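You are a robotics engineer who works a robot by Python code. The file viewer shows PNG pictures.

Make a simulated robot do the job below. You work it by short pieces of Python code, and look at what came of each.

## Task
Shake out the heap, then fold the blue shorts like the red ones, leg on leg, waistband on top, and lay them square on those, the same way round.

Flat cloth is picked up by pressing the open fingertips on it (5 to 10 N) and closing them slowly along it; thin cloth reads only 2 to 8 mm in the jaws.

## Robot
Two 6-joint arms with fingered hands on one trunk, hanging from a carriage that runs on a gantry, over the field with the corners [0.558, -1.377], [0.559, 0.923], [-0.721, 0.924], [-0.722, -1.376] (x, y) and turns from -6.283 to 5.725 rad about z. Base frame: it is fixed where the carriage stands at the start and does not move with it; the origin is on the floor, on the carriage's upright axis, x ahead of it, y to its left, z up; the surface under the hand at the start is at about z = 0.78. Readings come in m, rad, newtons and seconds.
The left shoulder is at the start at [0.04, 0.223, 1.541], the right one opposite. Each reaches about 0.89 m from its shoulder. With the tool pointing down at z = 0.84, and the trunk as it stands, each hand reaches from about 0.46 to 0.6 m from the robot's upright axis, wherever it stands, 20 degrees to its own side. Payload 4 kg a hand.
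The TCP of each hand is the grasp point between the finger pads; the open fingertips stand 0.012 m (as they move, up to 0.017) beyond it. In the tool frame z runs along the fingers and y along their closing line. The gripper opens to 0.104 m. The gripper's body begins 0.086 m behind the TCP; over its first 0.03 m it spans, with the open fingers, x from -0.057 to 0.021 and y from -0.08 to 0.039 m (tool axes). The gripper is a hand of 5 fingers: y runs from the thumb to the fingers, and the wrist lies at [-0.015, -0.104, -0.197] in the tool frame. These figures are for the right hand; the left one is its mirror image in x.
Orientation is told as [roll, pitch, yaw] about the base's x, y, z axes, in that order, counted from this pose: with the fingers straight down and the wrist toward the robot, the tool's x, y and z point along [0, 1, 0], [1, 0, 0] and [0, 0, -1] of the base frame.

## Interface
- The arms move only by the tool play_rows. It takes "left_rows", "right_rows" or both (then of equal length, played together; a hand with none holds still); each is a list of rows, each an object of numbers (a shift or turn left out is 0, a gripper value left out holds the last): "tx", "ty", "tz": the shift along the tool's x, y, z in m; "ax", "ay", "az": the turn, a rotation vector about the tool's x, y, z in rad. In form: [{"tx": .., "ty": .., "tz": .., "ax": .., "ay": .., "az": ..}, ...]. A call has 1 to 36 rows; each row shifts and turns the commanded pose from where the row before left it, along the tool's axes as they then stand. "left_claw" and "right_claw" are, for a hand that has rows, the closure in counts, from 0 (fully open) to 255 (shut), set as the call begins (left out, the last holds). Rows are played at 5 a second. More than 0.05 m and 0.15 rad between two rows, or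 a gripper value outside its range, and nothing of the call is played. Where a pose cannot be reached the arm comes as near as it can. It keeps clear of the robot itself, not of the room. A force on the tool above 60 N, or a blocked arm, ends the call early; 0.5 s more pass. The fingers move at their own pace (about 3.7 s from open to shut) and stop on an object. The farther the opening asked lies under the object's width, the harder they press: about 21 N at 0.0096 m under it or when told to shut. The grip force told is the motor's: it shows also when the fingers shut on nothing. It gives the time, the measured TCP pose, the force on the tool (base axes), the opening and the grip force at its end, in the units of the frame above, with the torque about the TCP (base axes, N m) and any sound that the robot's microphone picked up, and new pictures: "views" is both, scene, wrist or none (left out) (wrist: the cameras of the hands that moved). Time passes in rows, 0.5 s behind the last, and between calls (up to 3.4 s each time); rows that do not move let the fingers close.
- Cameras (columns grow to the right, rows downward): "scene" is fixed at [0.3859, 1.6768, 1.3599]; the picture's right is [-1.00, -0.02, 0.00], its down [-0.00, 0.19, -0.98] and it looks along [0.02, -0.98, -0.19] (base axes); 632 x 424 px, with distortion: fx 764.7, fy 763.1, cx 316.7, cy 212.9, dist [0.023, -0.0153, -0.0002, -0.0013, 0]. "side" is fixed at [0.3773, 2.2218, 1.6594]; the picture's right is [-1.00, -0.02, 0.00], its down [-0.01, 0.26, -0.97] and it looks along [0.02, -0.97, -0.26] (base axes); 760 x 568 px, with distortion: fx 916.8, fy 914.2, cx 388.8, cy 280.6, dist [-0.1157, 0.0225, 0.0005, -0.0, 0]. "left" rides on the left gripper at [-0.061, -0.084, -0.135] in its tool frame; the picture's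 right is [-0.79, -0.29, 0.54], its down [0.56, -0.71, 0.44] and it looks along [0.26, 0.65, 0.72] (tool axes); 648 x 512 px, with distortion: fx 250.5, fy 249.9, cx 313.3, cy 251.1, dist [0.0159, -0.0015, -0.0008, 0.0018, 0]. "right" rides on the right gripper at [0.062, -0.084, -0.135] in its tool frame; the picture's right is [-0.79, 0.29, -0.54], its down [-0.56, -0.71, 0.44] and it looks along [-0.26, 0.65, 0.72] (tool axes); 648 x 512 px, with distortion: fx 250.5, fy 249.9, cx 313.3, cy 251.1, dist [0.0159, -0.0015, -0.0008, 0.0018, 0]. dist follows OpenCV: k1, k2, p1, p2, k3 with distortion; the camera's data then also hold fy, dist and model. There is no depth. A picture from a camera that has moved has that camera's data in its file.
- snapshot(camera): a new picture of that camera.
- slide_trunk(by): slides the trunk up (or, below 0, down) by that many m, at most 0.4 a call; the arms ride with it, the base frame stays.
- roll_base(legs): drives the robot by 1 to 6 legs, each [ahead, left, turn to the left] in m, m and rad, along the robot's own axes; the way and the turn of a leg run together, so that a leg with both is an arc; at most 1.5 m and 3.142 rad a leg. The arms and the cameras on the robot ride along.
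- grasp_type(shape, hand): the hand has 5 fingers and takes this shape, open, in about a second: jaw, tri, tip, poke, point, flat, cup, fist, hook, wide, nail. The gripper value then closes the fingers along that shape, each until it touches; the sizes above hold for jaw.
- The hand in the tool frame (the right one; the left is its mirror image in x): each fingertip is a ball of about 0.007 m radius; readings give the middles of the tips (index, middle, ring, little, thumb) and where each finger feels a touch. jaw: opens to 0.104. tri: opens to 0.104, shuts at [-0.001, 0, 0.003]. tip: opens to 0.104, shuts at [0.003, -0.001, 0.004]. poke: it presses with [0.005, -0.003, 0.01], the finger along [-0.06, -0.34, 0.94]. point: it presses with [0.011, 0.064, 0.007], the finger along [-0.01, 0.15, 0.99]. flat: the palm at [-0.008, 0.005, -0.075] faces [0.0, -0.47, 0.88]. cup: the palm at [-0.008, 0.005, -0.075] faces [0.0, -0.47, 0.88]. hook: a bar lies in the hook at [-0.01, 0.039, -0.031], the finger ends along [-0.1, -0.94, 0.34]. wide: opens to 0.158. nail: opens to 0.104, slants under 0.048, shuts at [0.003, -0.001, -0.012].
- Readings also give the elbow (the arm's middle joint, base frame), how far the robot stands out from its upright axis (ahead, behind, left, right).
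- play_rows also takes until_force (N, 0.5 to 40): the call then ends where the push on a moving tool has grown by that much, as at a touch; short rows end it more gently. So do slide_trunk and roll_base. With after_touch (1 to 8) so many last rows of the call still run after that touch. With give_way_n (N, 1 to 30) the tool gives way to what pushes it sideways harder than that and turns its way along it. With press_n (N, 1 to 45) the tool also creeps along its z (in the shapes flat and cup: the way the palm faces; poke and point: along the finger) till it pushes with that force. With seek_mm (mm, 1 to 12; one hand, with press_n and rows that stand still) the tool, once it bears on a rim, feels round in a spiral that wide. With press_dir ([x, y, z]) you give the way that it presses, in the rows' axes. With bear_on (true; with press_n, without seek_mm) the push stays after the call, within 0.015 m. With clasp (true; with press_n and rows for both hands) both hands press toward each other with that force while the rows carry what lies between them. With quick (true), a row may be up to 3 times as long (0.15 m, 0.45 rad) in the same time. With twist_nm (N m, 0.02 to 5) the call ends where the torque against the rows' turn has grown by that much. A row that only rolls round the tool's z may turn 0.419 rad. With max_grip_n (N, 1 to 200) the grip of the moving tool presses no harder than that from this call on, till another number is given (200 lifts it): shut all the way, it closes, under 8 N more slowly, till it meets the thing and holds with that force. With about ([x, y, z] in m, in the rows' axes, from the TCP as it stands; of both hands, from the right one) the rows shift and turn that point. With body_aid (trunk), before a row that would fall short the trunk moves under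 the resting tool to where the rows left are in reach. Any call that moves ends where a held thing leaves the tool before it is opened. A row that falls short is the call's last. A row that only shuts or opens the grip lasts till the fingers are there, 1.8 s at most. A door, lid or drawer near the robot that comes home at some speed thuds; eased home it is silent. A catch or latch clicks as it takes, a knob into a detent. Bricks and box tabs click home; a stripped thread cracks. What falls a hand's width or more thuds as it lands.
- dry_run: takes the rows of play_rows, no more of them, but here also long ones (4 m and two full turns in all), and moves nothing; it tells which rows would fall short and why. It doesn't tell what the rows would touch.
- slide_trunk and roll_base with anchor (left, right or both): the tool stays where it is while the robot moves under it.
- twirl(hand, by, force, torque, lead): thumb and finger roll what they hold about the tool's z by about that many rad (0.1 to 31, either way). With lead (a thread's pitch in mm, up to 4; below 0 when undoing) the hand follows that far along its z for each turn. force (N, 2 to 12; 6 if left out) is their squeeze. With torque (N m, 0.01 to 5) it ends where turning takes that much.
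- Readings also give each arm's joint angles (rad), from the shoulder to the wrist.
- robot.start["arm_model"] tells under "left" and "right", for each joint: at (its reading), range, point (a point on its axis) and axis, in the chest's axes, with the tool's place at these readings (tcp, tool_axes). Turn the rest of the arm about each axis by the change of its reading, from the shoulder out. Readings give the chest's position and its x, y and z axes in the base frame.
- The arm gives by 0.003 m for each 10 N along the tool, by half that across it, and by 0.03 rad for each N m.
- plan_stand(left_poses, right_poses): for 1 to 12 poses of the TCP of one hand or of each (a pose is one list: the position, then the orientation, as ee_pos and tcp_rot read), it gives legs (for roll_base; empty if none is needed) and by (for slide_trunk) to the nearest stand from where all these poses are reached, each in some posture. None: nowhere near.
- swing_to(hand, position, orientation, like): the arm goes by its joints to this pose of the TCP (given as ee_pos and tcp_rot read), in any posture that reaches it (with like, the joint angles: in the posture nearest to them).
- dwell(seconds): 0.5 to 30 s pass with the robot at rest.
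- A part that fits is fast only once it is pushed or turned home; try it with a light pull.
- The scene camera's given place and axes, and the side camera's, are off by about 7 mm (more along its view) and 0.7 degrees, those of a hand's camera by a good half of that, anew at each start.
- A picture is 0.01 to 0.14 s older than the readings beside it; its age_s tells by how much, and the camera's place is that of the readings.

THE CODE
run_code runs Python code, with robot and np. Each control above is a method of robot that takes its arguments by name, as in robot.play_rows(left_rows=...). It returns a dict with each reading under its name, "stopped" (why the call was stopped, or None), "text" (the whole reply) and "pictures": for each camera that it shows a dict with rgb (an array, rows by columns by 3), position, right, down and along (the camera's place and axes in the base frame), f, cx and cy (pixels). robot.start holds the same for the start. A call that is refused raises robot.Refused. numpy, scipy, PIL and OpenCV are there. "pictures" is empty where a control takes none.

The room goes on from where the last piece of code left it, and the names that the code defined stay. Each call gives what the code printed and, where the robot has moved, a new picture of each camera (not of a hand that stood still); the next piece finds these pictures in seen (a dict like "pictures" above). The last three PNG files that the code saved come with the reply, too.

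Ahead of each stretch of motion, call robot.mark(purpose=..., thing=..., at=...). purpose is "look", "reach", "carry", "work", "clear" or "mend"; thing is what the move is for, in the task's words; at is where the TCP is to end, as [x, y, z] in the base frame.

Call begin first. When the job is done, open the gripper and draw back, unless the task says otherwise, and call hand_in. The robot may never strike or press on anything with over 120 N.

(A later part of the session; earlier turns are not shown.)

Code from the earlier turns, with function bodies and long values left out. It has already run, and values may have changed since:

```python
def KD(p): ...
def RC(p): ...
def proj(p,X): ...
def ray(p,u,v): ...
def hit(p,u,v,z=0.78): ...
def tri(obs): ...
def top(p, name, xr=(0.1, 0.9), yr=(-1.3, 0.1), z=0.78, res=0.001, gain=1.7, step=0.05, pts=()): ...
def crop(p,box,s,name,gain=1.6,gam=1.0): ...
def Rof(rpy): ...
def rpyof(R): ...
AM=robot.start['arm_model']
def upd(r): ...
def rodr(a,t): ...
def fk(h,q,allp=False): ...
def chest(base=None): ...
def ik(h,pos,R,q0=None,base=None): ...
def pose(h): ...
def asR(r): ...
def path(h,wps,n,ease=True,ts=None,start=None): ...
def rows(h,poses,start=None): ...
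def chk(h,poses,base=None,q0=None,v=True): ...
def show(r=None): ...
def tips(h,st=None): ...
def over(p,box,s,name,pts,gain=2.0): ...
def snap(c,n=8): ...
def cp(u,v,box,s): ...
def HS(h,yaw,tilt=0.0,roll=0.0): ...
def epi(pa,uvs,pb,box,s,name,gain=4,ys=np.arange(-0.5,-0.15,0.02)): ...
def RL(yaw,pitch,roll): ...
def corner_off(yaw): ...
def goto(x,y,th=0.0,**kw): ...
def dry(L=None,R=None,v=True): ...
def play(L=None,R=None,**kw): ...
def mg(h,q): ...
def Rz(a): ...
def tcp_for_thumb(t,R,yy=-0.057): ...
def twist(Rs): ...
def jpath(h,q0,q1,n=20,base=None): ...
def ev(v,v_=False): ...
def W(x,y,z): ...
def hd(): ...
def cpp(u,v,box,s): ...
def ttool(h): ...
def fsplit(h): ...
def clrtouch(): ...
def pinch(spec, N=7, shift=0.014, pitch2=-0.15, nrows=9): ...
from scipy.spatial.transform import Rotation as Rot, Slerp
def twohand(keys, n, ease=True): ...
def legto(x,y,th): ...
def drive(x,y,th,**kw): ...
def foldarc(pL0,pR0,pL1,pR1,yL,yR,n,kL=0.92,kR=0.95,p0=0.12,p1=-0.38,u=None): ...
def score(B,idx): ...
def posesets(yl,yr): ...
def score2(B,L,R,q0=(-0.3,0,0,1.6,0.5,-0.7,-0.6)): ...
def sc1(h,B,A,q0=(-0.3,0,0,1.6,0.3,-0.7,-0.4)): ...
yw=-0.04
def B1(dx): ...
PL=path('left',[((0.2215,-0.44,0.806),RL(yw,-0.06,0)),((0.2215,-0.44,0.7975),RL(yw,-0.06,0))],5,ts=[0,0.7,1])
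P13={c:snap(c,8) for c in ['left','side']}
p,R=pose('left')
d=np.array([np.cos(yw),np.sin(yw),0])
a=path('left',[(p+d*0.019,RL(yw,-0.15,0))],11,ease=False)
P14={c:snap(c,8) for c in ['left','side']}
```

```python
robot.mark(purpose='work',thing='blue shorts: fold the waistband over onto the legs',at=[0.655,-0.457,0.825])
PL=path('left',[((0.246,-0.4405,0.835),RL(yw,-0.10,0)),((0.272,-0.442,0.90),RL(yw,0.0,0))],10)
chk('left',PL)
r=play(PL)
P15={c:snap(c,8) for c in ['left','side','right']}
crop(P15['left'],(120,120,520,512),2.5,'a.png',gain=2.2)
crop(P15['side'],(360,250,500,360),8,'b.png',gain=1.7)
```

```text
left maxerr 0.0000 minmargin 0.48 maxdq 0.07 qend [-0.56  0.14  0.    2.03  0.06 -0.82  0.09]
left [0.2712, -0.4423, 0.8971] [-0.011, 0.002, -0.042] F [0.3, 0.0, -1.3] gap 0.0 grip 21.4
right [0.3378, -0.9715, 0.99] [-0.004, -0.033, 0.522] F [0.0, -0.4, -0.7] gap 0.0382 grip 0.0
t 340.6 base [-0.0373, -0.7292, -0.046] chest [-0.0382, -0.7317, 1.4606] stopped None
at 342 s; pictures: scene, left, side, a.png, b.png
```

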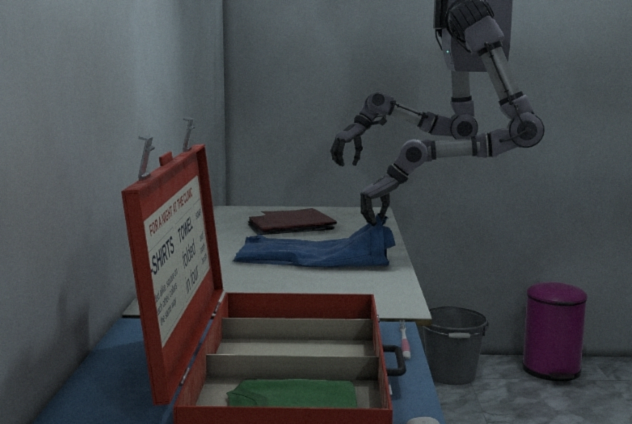

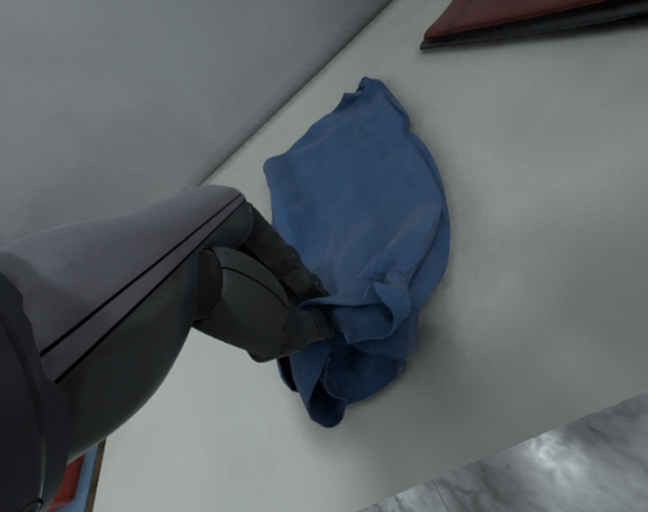

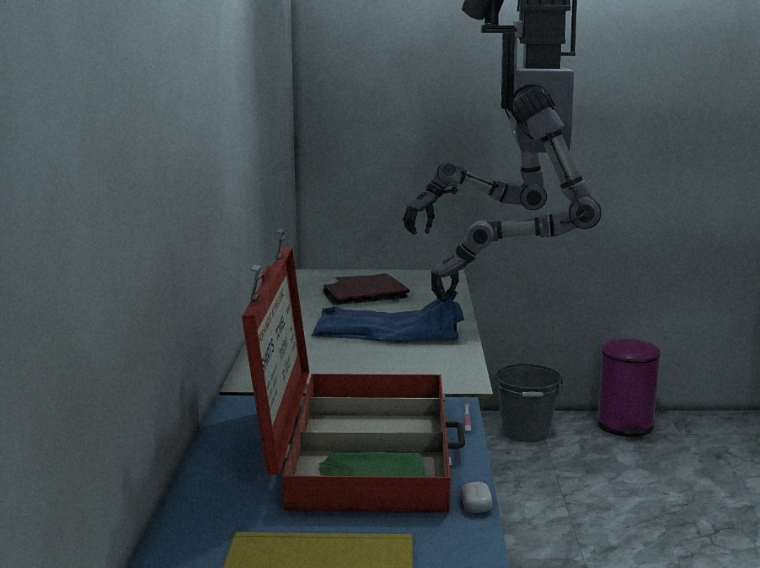

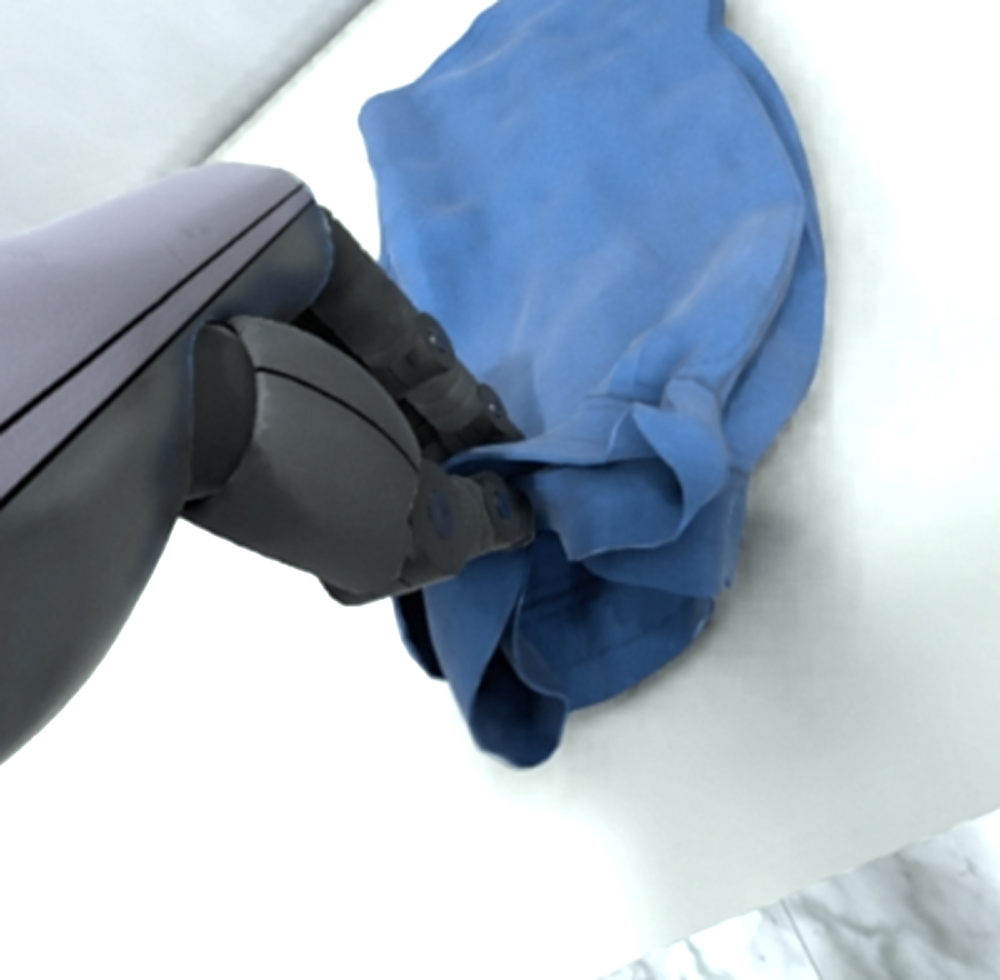

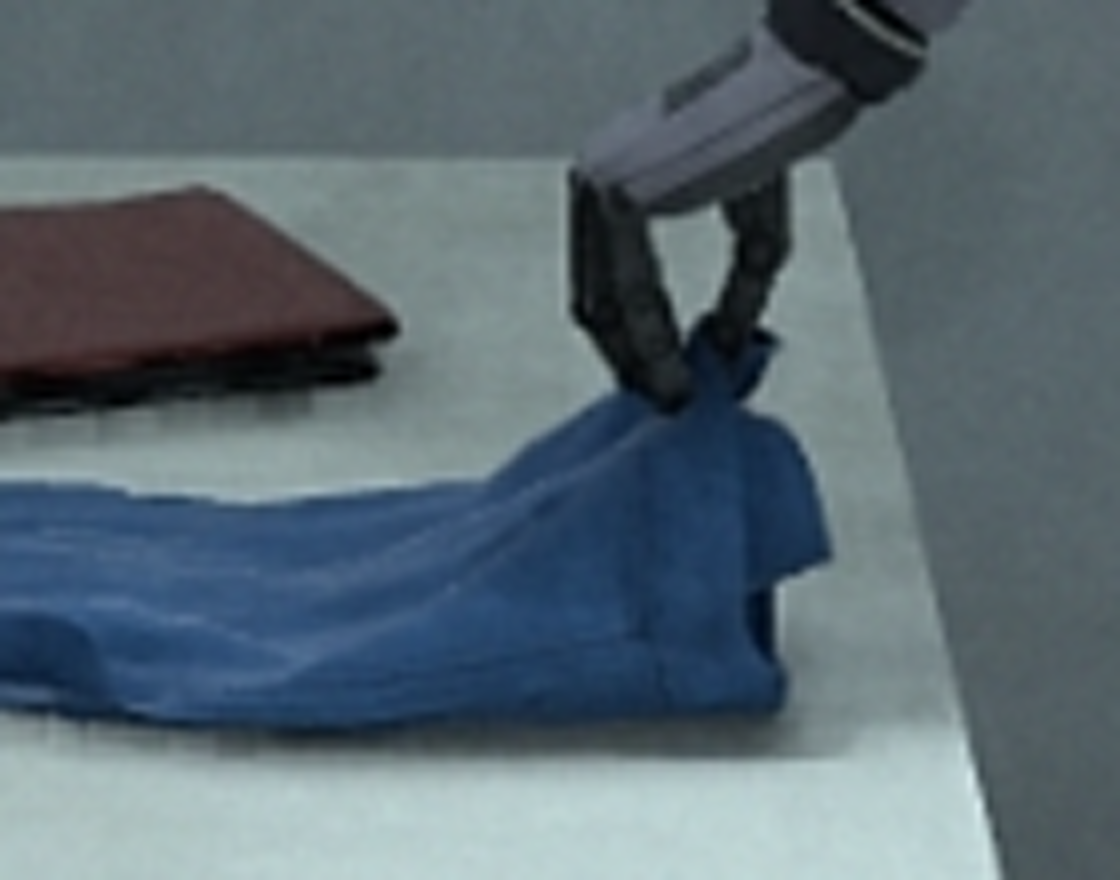

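```python
P15['left']=snap('left',16)
crop(P15['left'],(265,260,435,440),6,'a.png',gain=3.0,gam=0.8)
P15['scene']=snap('scene',16)
crop(P15['scene'],(320,195,410,280),11,'b.png',gain=2.2)
crop(P15['right'],(0,0,330,200),3.5,'c.png',gain=2.2)
```

```text
at 346 s; pictures: a.png, b.png, c.png
```

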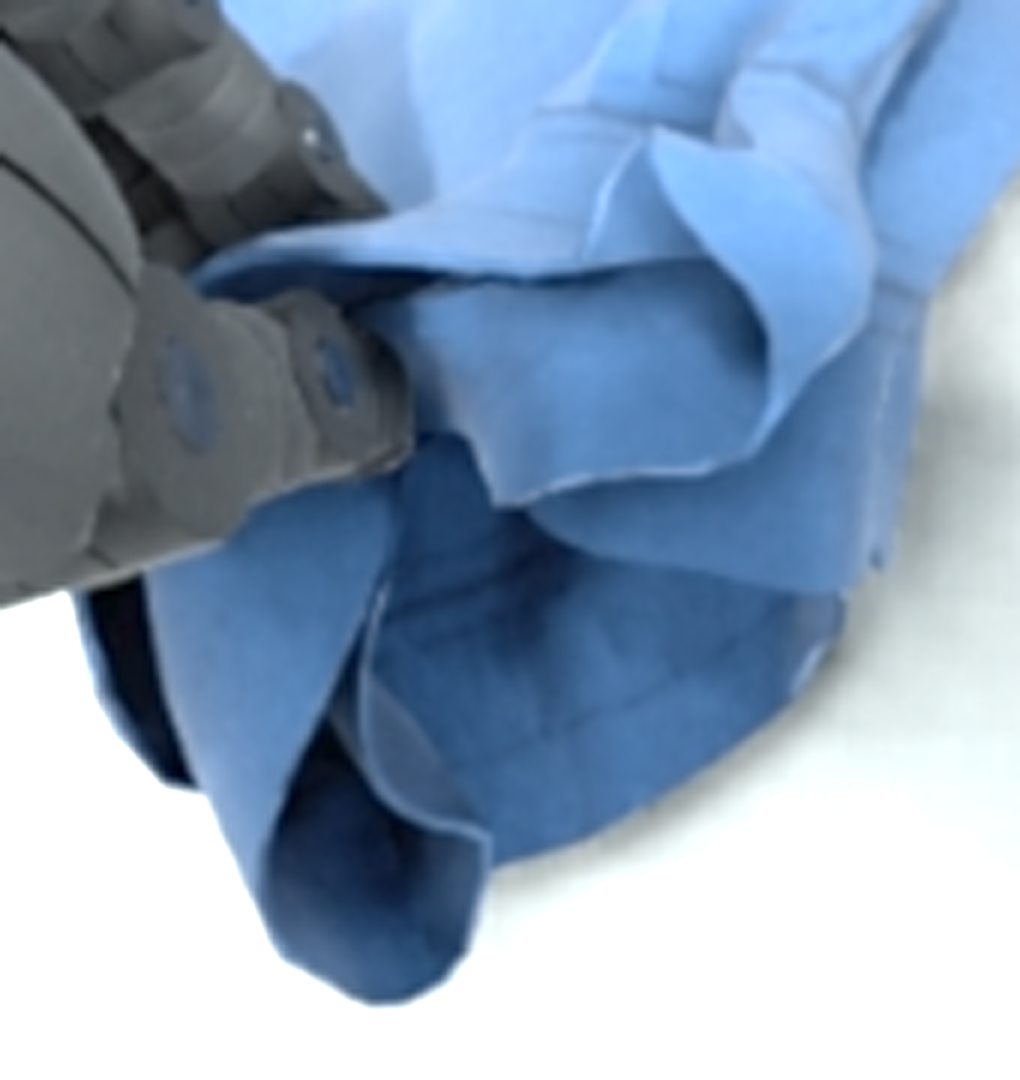

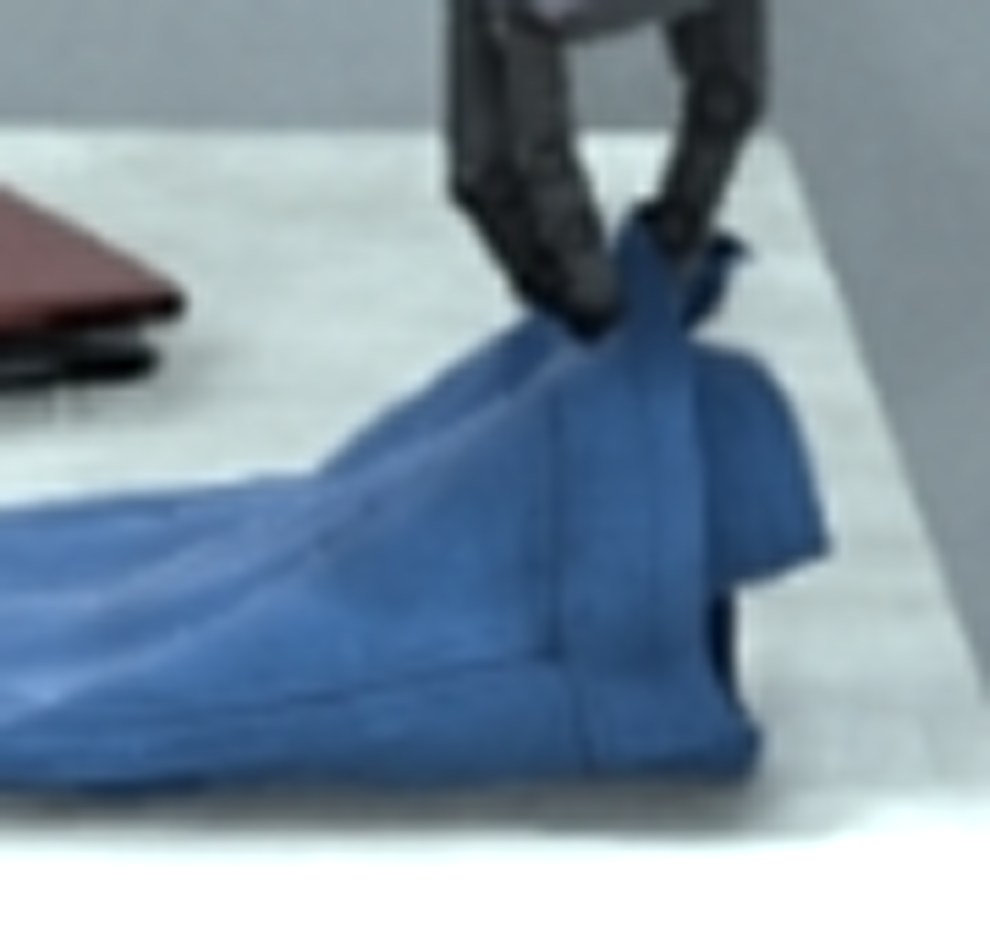

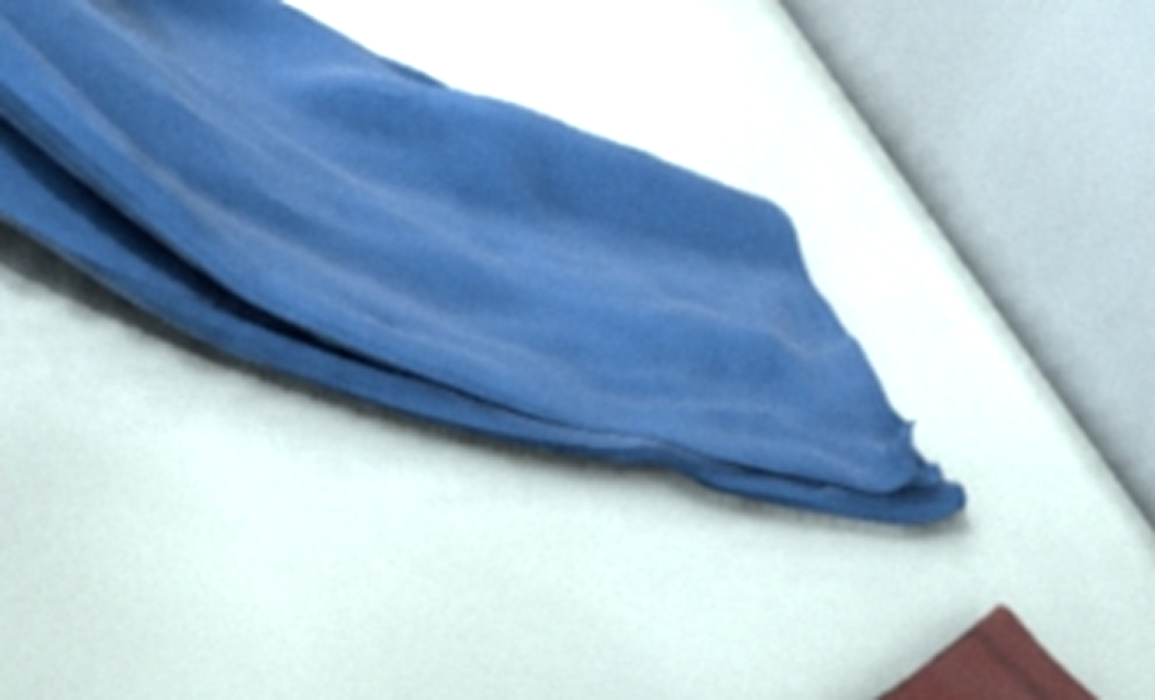

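```python
robot.mark(purpose='mend',thing='waistband of the blue shorts: one ply missed, lay it back flat',at=[0.236,-0.44,0.804])
PL=path('left',[((0.245,-0.4405,0.84),RL(yw,-0.10,0)),((0.236,-0.44,0.806),RL(yw,-0.15,0))],11)
r=play(PL)
P16={c:snap(c,8) for c in ['left','side']}
crop(P16['left'],(140,130,480,470),3,'a.png',gain=2.2)
crop(P16['side'],(360,250,500,360),8,'b.png',gain=1.7)
```

```text
left [0.2363, -0.4396, 0.8056] [0.005, -0.145, -0.044] F [0.5, 0.0, -0.3] gap 0.0 grip 20.9
right [0.338, -0.9715, 0.99] [-0.004, -0.033, 0.522] F [-0.1, -0.3, -0.6] gap 0.0382 grip 0.0
t 349.1 base [-0.0373, -0.7292, -0.046] chest [-0.0381, -0.7316, 1.4607] stopped None
at 349 s; pictures: scene, left, side, a.png, b.png
```

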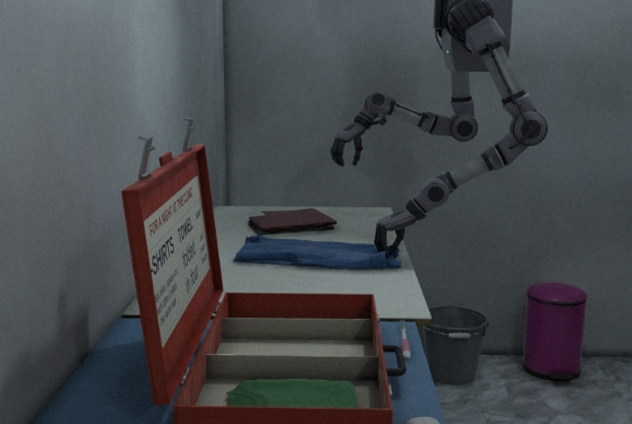

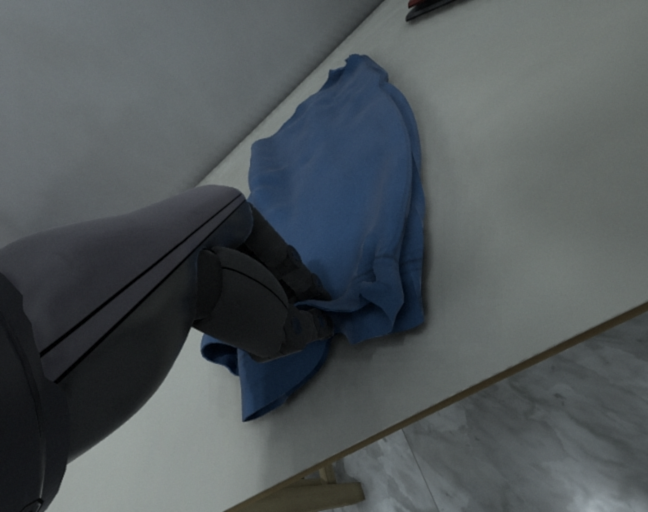

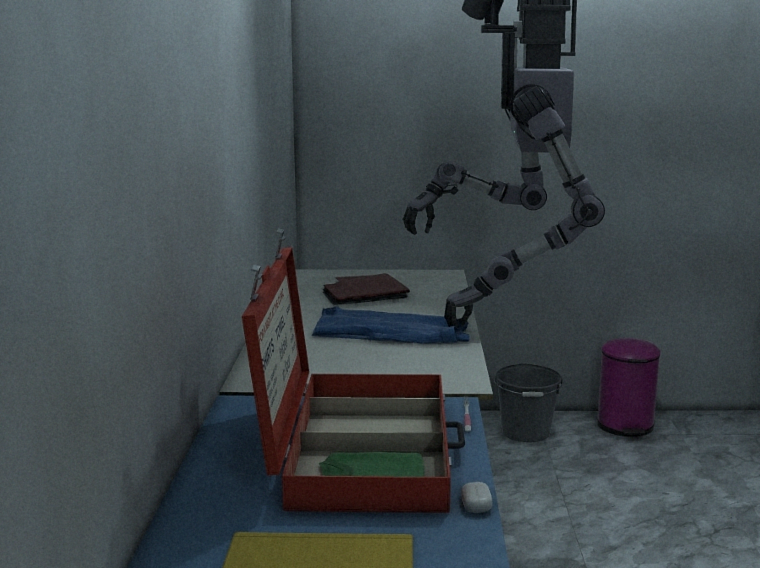

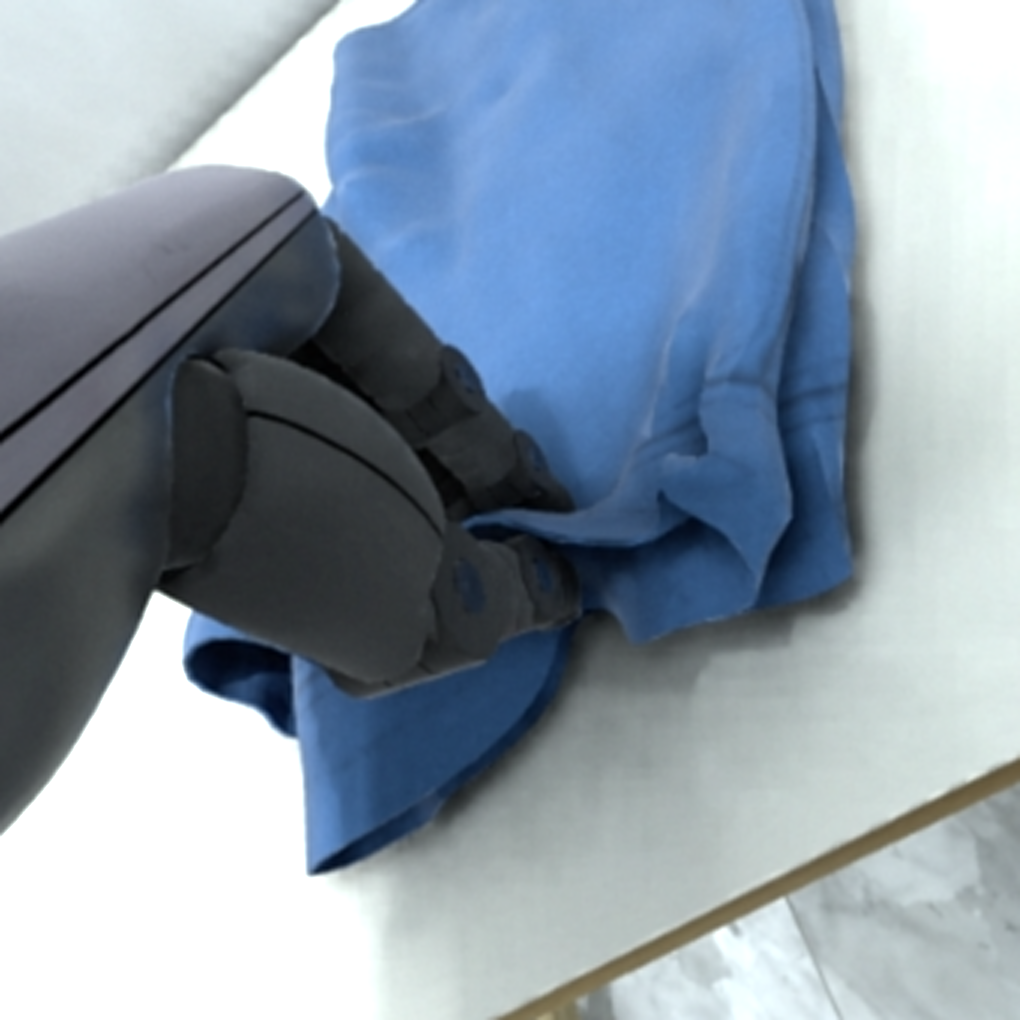

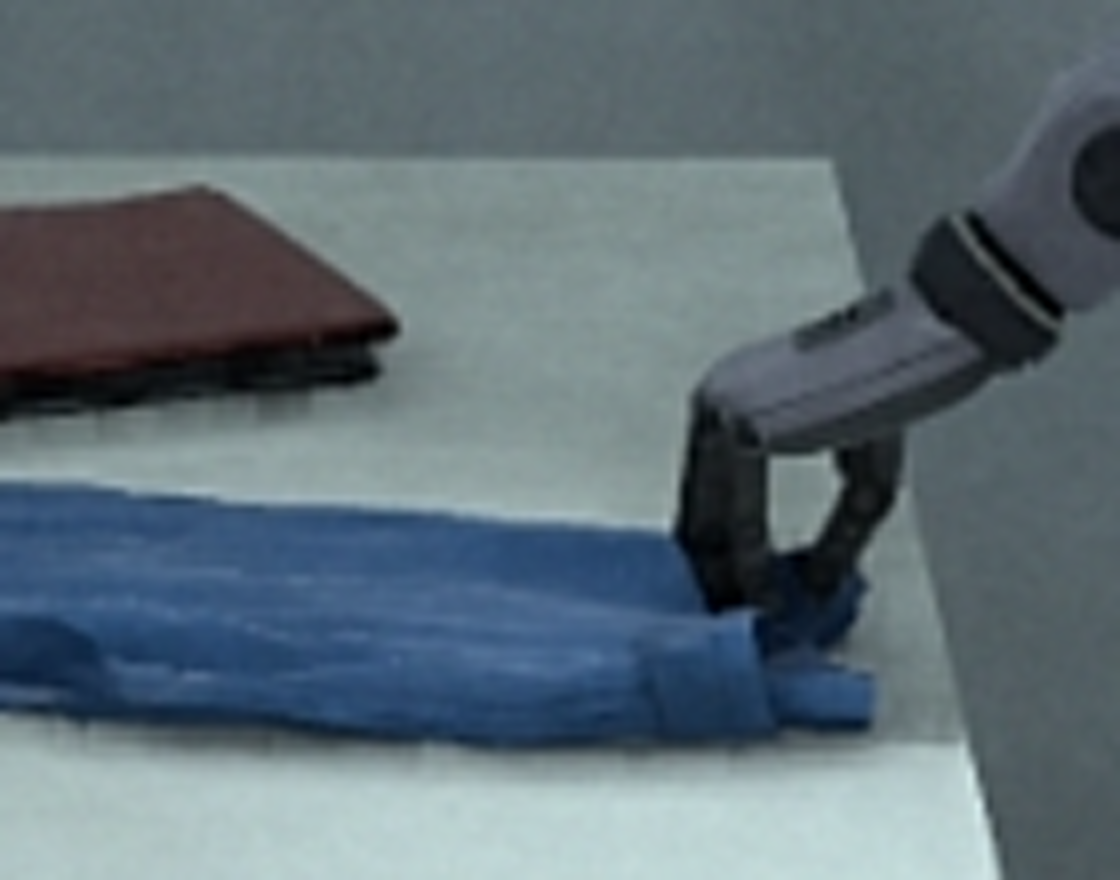

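```python
def RF(side,psi,th,pt=0.0,rl=0.0,hd=-0.04):
    # side +1 left / -1 right; inward yaw psi; th about the fold axis (neg = wrist toward robot); rl outward lean
    return Rot.from_euler('z',hd).as_matrix()@Rot.from_euler('y',th).as_matrix()@RL(-side*psi,pt,-side*rl)
def sym(ax,z,psi,th,zc=1.46,hs=0.095,rl=0.0):
    q0=(-0.3,0,0,1.6,0.5,-0.7,-0.6)
    q,e,m=ik('left',np.array([ax,hs,z]),RF(1,psi,th,rl=rl,hd=0),q0=q0,base=[0,0,0,zc])
    return (round(float(mg('left',q)),2) if e<1e-3 else None),np.round(q[[0,1,3,4,5,6]],2).tolist()
for psi in (0.7,0.85):
  for (z,th) in [(0.797,0),(0.96,-0.15),(0.96,-0.3),(0.83,-0.4),(0.83,-0.7)]:
    print(psi,z,th,[(ax,sym(ax,z,psi,th)[0]) for ax in (0.25,0.3,0.35,0.4,0.45,0.5,0.55,0.6)], sym(0.45,z,psi,th)[1])
print(AM['left']['range'])
```

```text
0.7 0.797 0 [(0.25, -0.12), (0.3, -0.11), (0.35, -0.08), (0.4, -0.06), (0.45, -0.03), (0.5, 0.03), (0.55, 0.12), (0.6, None)] [0.07, -0.22, 1.25, 0.26, -0.84, -0.87]
0.7 0.96 -0.15 [(0.25, None), (0.3, None), (0.35, None), (0.4, None), (0.45, -0.19), (0.5, -0.14), (0.55, -0.06), (0.6, 0.03)] [-0.08, -0.38, 1.88, 0.12, -1.19, -0.9]
0.7 0.96 -0.3 [(0.25, None), (0.3, None), (0.35, None), (0.4, None), (0.45, -0.2), (0.5, -0.15), (0.55, -0.09), (0.6, -0.01)] [-0.16, -0.39, 1.92, 0.19, -1.03, -1.02]
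0.7 0.83 -0.4 [(0.25, -0.08), (0.3, -0.09), (0.35, -0.08), (0.4, -0.07), (0.45, -0.05), (0.5, -0.03), (0.55, 0.02), (0.6, 0.1)] [-0.14, -0.24, 1.49, 0.54, -0.56, -1.28]
0.7 0.83 -0.7 [(0.25, 0.12), (0.3, 0.09), (0.35, 0.07), (0.4, 0.06), (0.45, 0.06), (0.5, 0.07), (0.55, 0.09), (0.6, 0.18)] [-0.19, -0.13, 1.45, 1.36, -0.38, -2.08]
0.85 0.797 0 [(0.25, -0.09), (0.3, -0.07), (0.35, -0.05), (0.4, -0.03), (0.45, -0.01), (0.5, 0.07), (0.55, 0.16), (0.6, None)] [0.1, -0.2, 1.23, 0.36, -0.93, -1.03]
0.85 0.96 -0.15 [(0.25, None), (0.3, None), (0.35, None), (0.4, -0.2), (0.45, -0.15), (0.5, -0.1), (0.55, -0.01), (0.6, 0.07)] [-0.05, -0.34, 1.87, 0.2, -1.28, -1.0]
0.85 0.96 -0.3 [(0.25, None), (0.3, None), (0.35, None), (0.4, -0.21), (0.45, -0.16), (0.5, -0.11), (0.55, -0.05), (0.6, 0.03)] [-0.13, -0.35, 1.91, 0.26, -1.13, -1.13]
0.85 0.83 -0.4 [(0.25, -0.06), (0.3, -0.06), (0.35, -0.05), (0.4, -0.04), (0.45, -0.02), (0.5, -0.0), (0.55, 0.05), (0.6, 0.13)] [-0.12, -0.21, 1.49, 0.58, -0.67, -1.4]
0.85 0.83 -0.7 [(0.25, 0.1), (0.3, 0.07), (0.35, 0.06), (0.4, 0.05), (0.45, 0.06), (0.5, 0.07), (0.55, 0.09), (0.6, 0.18)] [-0.18, -0.13, 1.46, 1.2, -0.47, -2.04]
[[-1.15192, 2.96706], [-0.40143, 2.56563], [0.0, 0.0], [0.03491, 2.51327], [-2.86234, 2.86234], [-2.00713, 2.00713], [-3.00197, 3.00197]]
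at 349 s; pictures: none, as the robot has not moved
```

```python
axs=(0.15,0.2,0.25,0.3,0.35,0.4,0.45,0.5,0.55)
print(axs)
for zc in (1.46,1.54,1.61):
  for (z,th,rl) in [(0.797,0,0),(0.797,0,0.15),(0.96,-0.2,0.15),(0.96,-0.2,0.35),(0.96,-0.2,0.5),(0.83,-0.5,0.15),(0.83,-0.5,0.35),(0.83,-0.7,0.35)]:
    print(zc,z,th,rl,[sym(ax,z,0.7,th,zc=zc,rl=rl)[0] for ax in axs], sym(0.35,z,0.7,th,zc=zc,rl=rl)[1])
```

```text
(0.15, 0.2, 0.25, 0.3, 0.35, 0.4, 0.45, 0.5, 0.55)
1.46 0.797 0 0 [-0.14, -0.14, -0.12, -0.11, -0.08, -0.06, -0.03, 0.03, 0.12] [-0.22, -0.27, 1.54, 0.25, -0.87, -0.95]
1.46 0.797 0 0.15 [-0.06, -0.05, -0.04, -0.03, -0.01, 0.01, 0.03, 0.11, 0.15] [-0.17, -0.2, 1.52, 0.4, -0.98, -0.89]
1.46 0.96 -0.2 0.15 [None, None, None, None, -0.19, -0.14, -0.1, -0.06, 0.02] [-0.35, -0.38, 2.13, 0.28, -1.27, -0.95]
1.46 0.96 -0.2 0.35 [-0.11, -0.1, -0.08, -0.06, -0.03, 0.0, 0.03, 0.07, 0.14] [-0.28, -0.22, 2.09, 0.5, -1.38, -0.75]
1.46 0.96 -0.2 0.5 [0.05, 0.05, 0.06, 0.08, 0.09, 0.1, 0.12, 0.16, 0.22] [-0.23, -0.1, 2.04, 0.68, -1.41, -0.62]
1.46 0.83 -0.5 0.15 [0.07, 0.04, 0.02, 0.01, 0.01, 0.02, 0.03, 0.05, 0.09] [-0.4, -0.18, 1.7, 0.85, -0.62, -1.47]
1.46 0.83 -0.5 0.35 [0.14, 0.12, 0.1, 0.1, 0.1, 0.1, 0.11, 0.12, 0.19] [-0.33, -0.09, 1.67, 0.93, -0.79, -1.32]
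1.46 0.83 -0.7 0.35 [0.22, 0.19, 0.17, 0.16, 0.15, 0.15, 0.15, 0.15, 0.2] [-0.37, -0.04, 1.64, 1.26, -0.67, -1.69]
1.54 0.797 0 0 [-0.04, -0.04, -0.04, -0.03, -0.01, 0.0, 0.06, None, None] [-0.09, -0.2, 1.15, 0.41, -0.61, -1.05]
1.54 0.797 0 0.15 [0.02, 0.02, 0.02, 0.03, 0.04, 0.06, 0.15, None, None] [-0.04, -0.15, 1.11, 0.57, -0.74, -1.05]
1.54 0.96 -0.2 0.15 [-0.14, -0.14, -0.13, -0.11, -0.09, -0.06, -0.03, -0.0, 0.07] [-0.33, -0.28, 1.88, 0.39, -1.03, -0.99]
1.54 0.96 -0.2 0.35 [0.0, 0.0, 0.01, 0.02, 0.04, 0.05, 0.07, 0.11, 0.17] [-0.26, -0.15, 1.83, 0.59, -1.15, -0.85]
1.54 0.96 -0.2 0.5 [0.11, 0.11, 0.11, 0.12, 0.12, 0.13, 0.14, 0.19, 0.25] [-0.21, -0.07, 1.77, 0.75, -1.22, -0.78]
1.54 0.83 -0.5 0.15 [0.16, 0.13, 0.11, 0.1, 0.1, 0.1, 0.11, 0.16, None] [-0.25, -0.09, 1.33, 1.24, -0.49, -1.83]
1.54 0.83 -0.5 0.35 [0.19, 0.17, 0.16, 0.16, 0.15, 0.16, 0.17, 0.17, None] [-0.19, -0.04, 1.28, 1.23, -0.67, -1.65]
1.54 0.83 -0.7 0.35 [0.25, 0.24, 0.22, 0.21, 0.21, 0.2, 0.21, None, None] [-0.19, 0.02, 1.18, 1.68, -0.65, -2.14]
1.61 0.797 0 0 [0.03, 0.03, 0.03, 0.04, 0.08, None, None, None, None] [0.19, -0.13, 0.53, 0.92, -0.34, -1.53]
1.61 0.797 0 0.15 [0.08, 0.08, 0.08, 0.09, None, None, None, None, None] [0.32, -0.08, 0.33, 1.14, -0.46, -1.64]
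1.61 0.96 -0.2 0.15 [-0.04, -0.04, -0.04, -0.03, -0.02, -0.0, 0.02, 0.06, 0.13] [-0.28, -0.21, 1.62, 0.51, -0.83, -1.07]
1.61 0.96 -0.2 0.35 [0.07, 0.06, 0.07, 0.07, 0.08, 0.09, 0.1, 0.16, 0.22] [-0.2, -0.11, 1.56, 0.69, -0.98, -0.99]
1.61 0.96 -0.2 0.5 [0.15, 0.14, 0.14, 0.14, 0.15, 0.15, 0.18, 0.24, None] [-0.14, -0.04, 1.49, 0.84, -1.07, -0.95]
1.61 0.83 -0.5 0.15 [0.14, 0.2, 0.19, 0.19, 0.19, None, None, None, None] [0.03, -0.0, 0.67, 2.0, -0.55, -2.6]
1.61 0.83 -0.5 0.35 [0.23, 0.22, 0.21, 0.21, 0.14, None, None, None, None] [0.14, 0.03, 0.53, 1.83, -0.69, -2.34]
1.61 0.83 -0.7 0.35 [0.03, 0.11, 0.11, None, None, None, None, None, None] [0.17, 0.05, 0.36, 2.15, -0.83, -2.77]
at 349 s; pictures: none, as the robot has not moved
```

```python
def RG(side,psi,th,lean,pt=0.0,rl=0.0,hd=-0.04):
    # lean: wrist outward about the heading axis; th about the fold axis (neg = wrist toward robot)
    return Rot.from_euler('z',hd).as_matrix()@Rot.from_euler('y',th).as_matrix()@Rot.from_euler('x',-side*lean).as_matrix()@RL(-side*psi,pt,-side*rl)
def symp(keys,bx,zc=1.46,hs=0.097,psi=0.7):
    q=(-0.3,0,0,1.6,0.5,-0.7,-0.6);out=[]
    for x,z,th,ln in keys:
        q,e,m=ik('left',np.array([x-bx,hs,z]),RG(1,psi,th,ln,hd=0),q0=q,base=[0,0,0,zc])
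        out.append((round(float(mg('left',q)),2) if e<1e-3 else None,np.round(q[[0,1,3,4,5,6]],2).tolist()))
    return out
K=[(0.64,0.86,0,0.1),(0.64,0.797,0,0),(0.61,0.885,-0.1,0.2),(0.54,0.955,-0.2,0.38),(0.456,0.975,-0.3,0.45),(0.365,0.91,-0.5,0.36),(0.275,0.83,-0.7,0.25),(0.24,0.86,-0.6,0.3),(0.3,0.93,-0.2,0.45)]
for bx in (0.09,0.11):
    print(bx)
    for k,o in zip(K,symp(K,bx)): print('  ',k,o)
```

```text
0.09
   (0.64, 0.86, 0, 0.1) (0.1, [0.33, -0.16, 1.12, 0.41, -0.95, -0.82])
   (0.64, 0.797, 0, 0) (0.12, [0.44, -0.17, 0.74, 0.36, -0.69, -0.89])
   (0.61, 0.885, -0.1, 0.2) (0.07, [0.16, -0.14, 1.4, 0.55, -0.99, -0.87])
   (0.54, 0.955, -0.2, 0.38) (0.12, [-0.11, -0.07, 1.85, 0.78, -1.09, -0.85])
   (0.456, 0.975, -0.3, 0.45) (0.17, [-0.38, -0.02, 2.09, 0.96, -1.01, -0.97])
   (0.365, 0.91, -0.5, 0.36) (0.2, [-0.65, 0.01, 2.01, 1.33, -0.72, -1.61])
   (0.275, 0.83, -0.7, 0.25) (0.27, [-0.71, 0.08, 1.58, 2.19, -0.73, -2.69])
   (0.24, 0.86, -0.6, 0.3) (0.29, [-0.85, 0.1, 1.79, 2.02, -0.68, -2.43])
   (0.3, 0.93, -0.2, 0.45) (0.2, [-0.77, 0.01, 2.18, 1.11, -0.89, -1.17])
0.11
   (0.64, 0.86, 0, 0.1) (0.07, [0.26, -0.17, 1.21, 0.39, -0.98, -0.81])
   (0.64, 0.797, 0, 0) (0.08, [0.35, -0.18, 0.88, 0.33, -0.74, -0.87])
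   (0.61, 0.885, -0.1, 0.2) (0.05, [0.1, -0.14, 1.47, 0.54, -1.01, -0.87])
   (0.54, 0.955, -0.2, 0.38) (0.11, [-0.16, -0.08, 1.9, 0.78, -1.09, -0.86])
   (0.456, 0.975, -0.3, 0.45) (0.17, [-0.44, -0.02, 2.13, 0.98, -0.99, -0.99])
   (0.365, 0.91, -0.5, 0.36) (0.21, [-0.7, 0.02, 2.03, 1.38, -0.71, -1.65])
   (0.275, 0.83, -0.7, 0.25) (0.26, [-0.74, 0.09, 1.56, 2.24, -0.75, -2.74])
   (0.24, 0.86, -0.6, 0.3) (0.27, [-0.88, 0.1, 1.77, 2.08, -0.7, -2.5])
   (0.3, 0.93, -0.2, 0.45) (0.21, [-0.83, 0.02, 2.19, 1.15, -0.86, -1.22])
at 349 s; pictures: none, as the robot has not moved
```

```python
robot.mark(purpose='clear',thing='waistband of the blue shorts',at=[0.225,-0.44,0.875])
a=path('left',[((0.215,-0.439,0.803),RL(yw,-0.06,0))],8,ease=False)
b=path('left',[((0.212,-0.439,0.83),RL(yw,-0.04,0)),((0.228,-0.44,0.878),RL(yw-0.08,0,-0.03))],6,start=a[-1])
r=play(a+b,left_claw=140)
P17={c:snap(c,8) for c in ['left','side']}
crop(P17['left'],(140,60,520,480),2.5,'a.png',gain=2.2)
crop(P17['side'],(290,275,490,365),6,'b.png',gain=1.7)
top(P17['left'],'c.png',xr=(0.14,0.72),yr=(-0.72,-0.28),z=0.795,res=0.0006,step=0.05)
```

```text
left [0.2267, -0.4399, 0.8781] [-0.031, 0.0, -0.117] F [-0.2, 0.0, -0.6] gap 0.0465 grip 0.3
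right [0.3378, -0.9716, 0.9899] [-0.004, -0.033, 0.522] F [-0.3, -0.3, -0.5] gap 0.0382 grip 0.1
t 352.3 base [-0.0373, -0.7292, -0.046] chest [-0.0381, -0.7317, 1.4606] stopped None
at 352 s; pictures: scene, left, side, a.png, b.png, c.png
```

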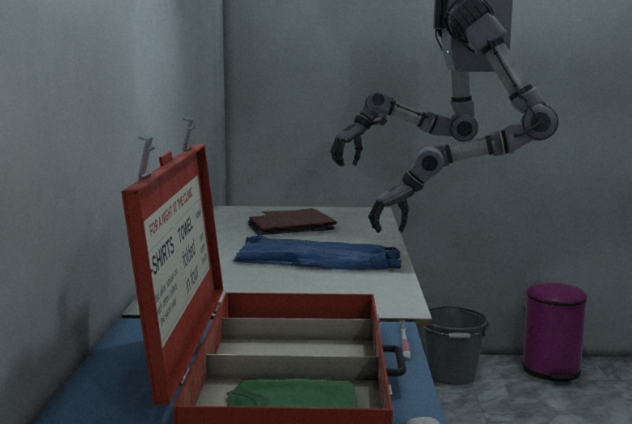

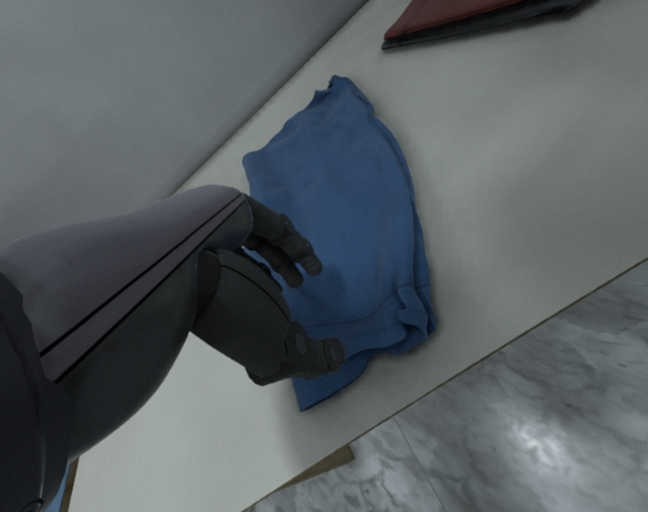

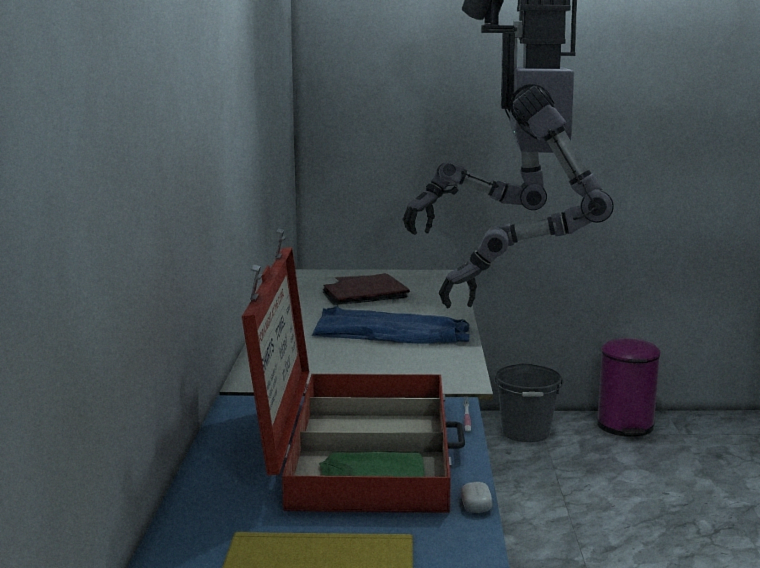

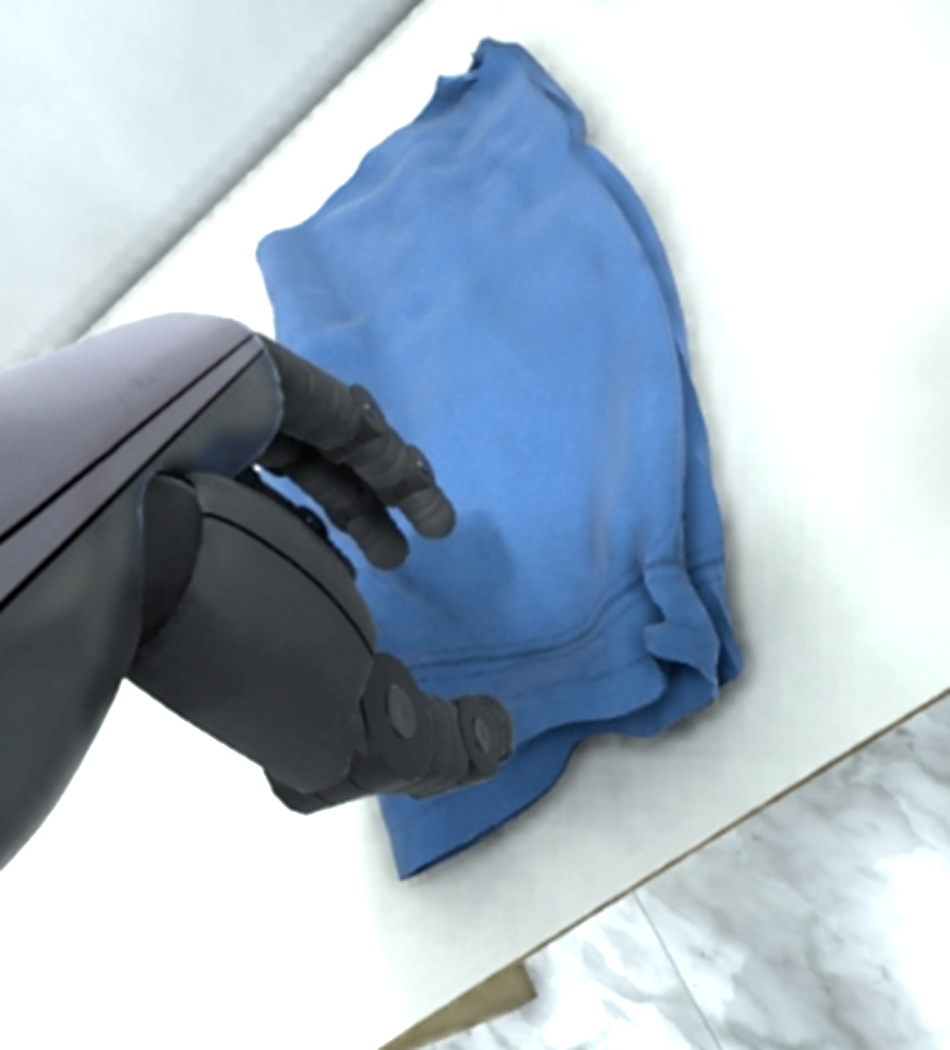

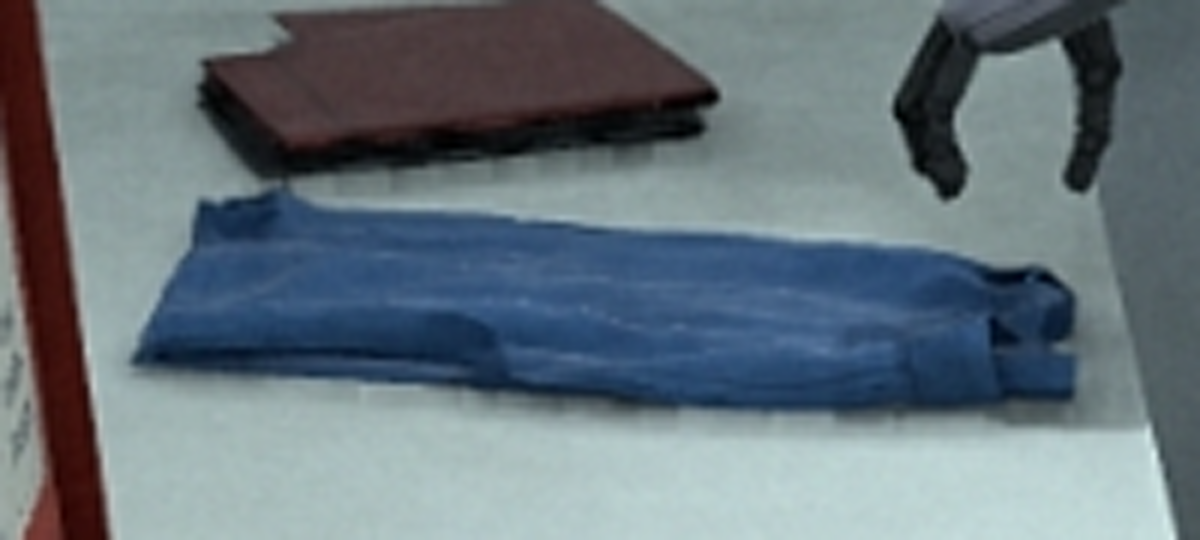

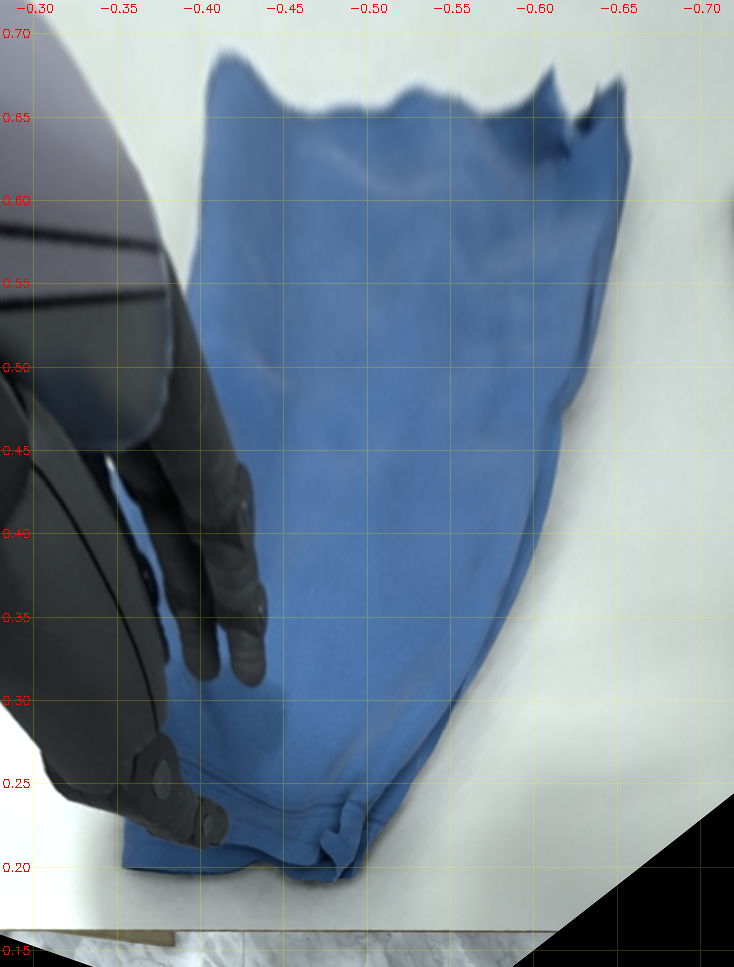

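```python
robot.mark(purpose='reach',thing='hem corners of the blue shorts',at=[0.642,-0.432,0.797])
PL=path('left',[((0.33,-0.435,0.92),RG(1,0.3,0,0.1)),((0.49,-0.42,0.92),RG(1,0.7,0,0.3))],12)
PR=path('right',[((0.39,-0.87,0.93),RG(-1,0.7,0,0.3))],12)
ql,_,_=chk('left',PL);qr,_,_=chk('right',PR)
print(sc1('left',[0.095,-0.527,-0.04,1.46],[PL[-1]]))
if dry(PL,PR):
    r=play(PL,PR,left_claw=60,right_claw=60)
    r=goto(0.095,-0.527,-0.046,anchor='left')
    show()
    P18={c:snap(c,8) for c in ['left','right']}
    top(P18['left'],'a.png',xr=(0.4,0.76),yr=(-0.72,-0.32),z=0.79,res=0.0005,step=0.02)
    top(P18['right'],'b.png',xr=(0.4,0.76),yr=(-0.72,-0.32),z=0.79,res=0.0005,step=0.02)
```

```text
left maxerr 0.0000 minmargin 0.46 maxdq 0.14 qend [ 0.25  0.45  0.    1.26  1.24 -1.16 -0.94]
right maxerr 0.0000 minmargin 0.34 maxdq 0.04 qend [-0.06 -0.06  0.    1.8   0.65 -1.22 -0.71]
(np.float64(0.1401822076918534), [[-0.19, -0.05, 1.89, 0.67, -1.2]])
DRY ok
left [0.4906, -0.4205, 0.9209] [-0.229, -0.194, -0.721] F [-0.1, 0.1, -0.2] gap 0.0805 grip 0.0
right [0.3897, -0.8702, 0.9301] [0.232, -0.189, 0.639] F [-0.1, -0.8, -0.2] gap 0.0785 grip 0.0
t 355.1 base [-0.0373, -0.7292, -0.046] chest [-0.0383, -0.7317, 1.4607] stopped None
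left [0.4901, -0.4234, 0.9208] [-0.227, -0.192, -0.719] F [0.0, 0.4, -0.2] gap 0.0805 grip 0.0
right [0.5232, -0.6686, 0.9303] [0.232, -0.189, 0.639] F [0.1, -0.5, -0.2] gap 0.0785 grip 0.1
t 360.5 base [0.0943, -0.5299, -0.044] chest [0.095, -0.5303, 1.4606] stopped None
left [0.4901, -0.4234, 0.9208] [-0.227, -0.192, -0.719] F [0.0, 0.4, -0.2] gap 0.0805 grip 0.0
right [0.5232, -0.6686, 0.9303] [0.232, -0.189, 0.639] F [0.1, -0.5, -0.2] gap 0.0785 grip 0.1
t 360.5 base [0.0943, -0.5299, -0.044] chest [0.095, -0.5303, 1.4606] stopped None
at 360 s; pictures: scene, right, left, side, a.png, b.png
```

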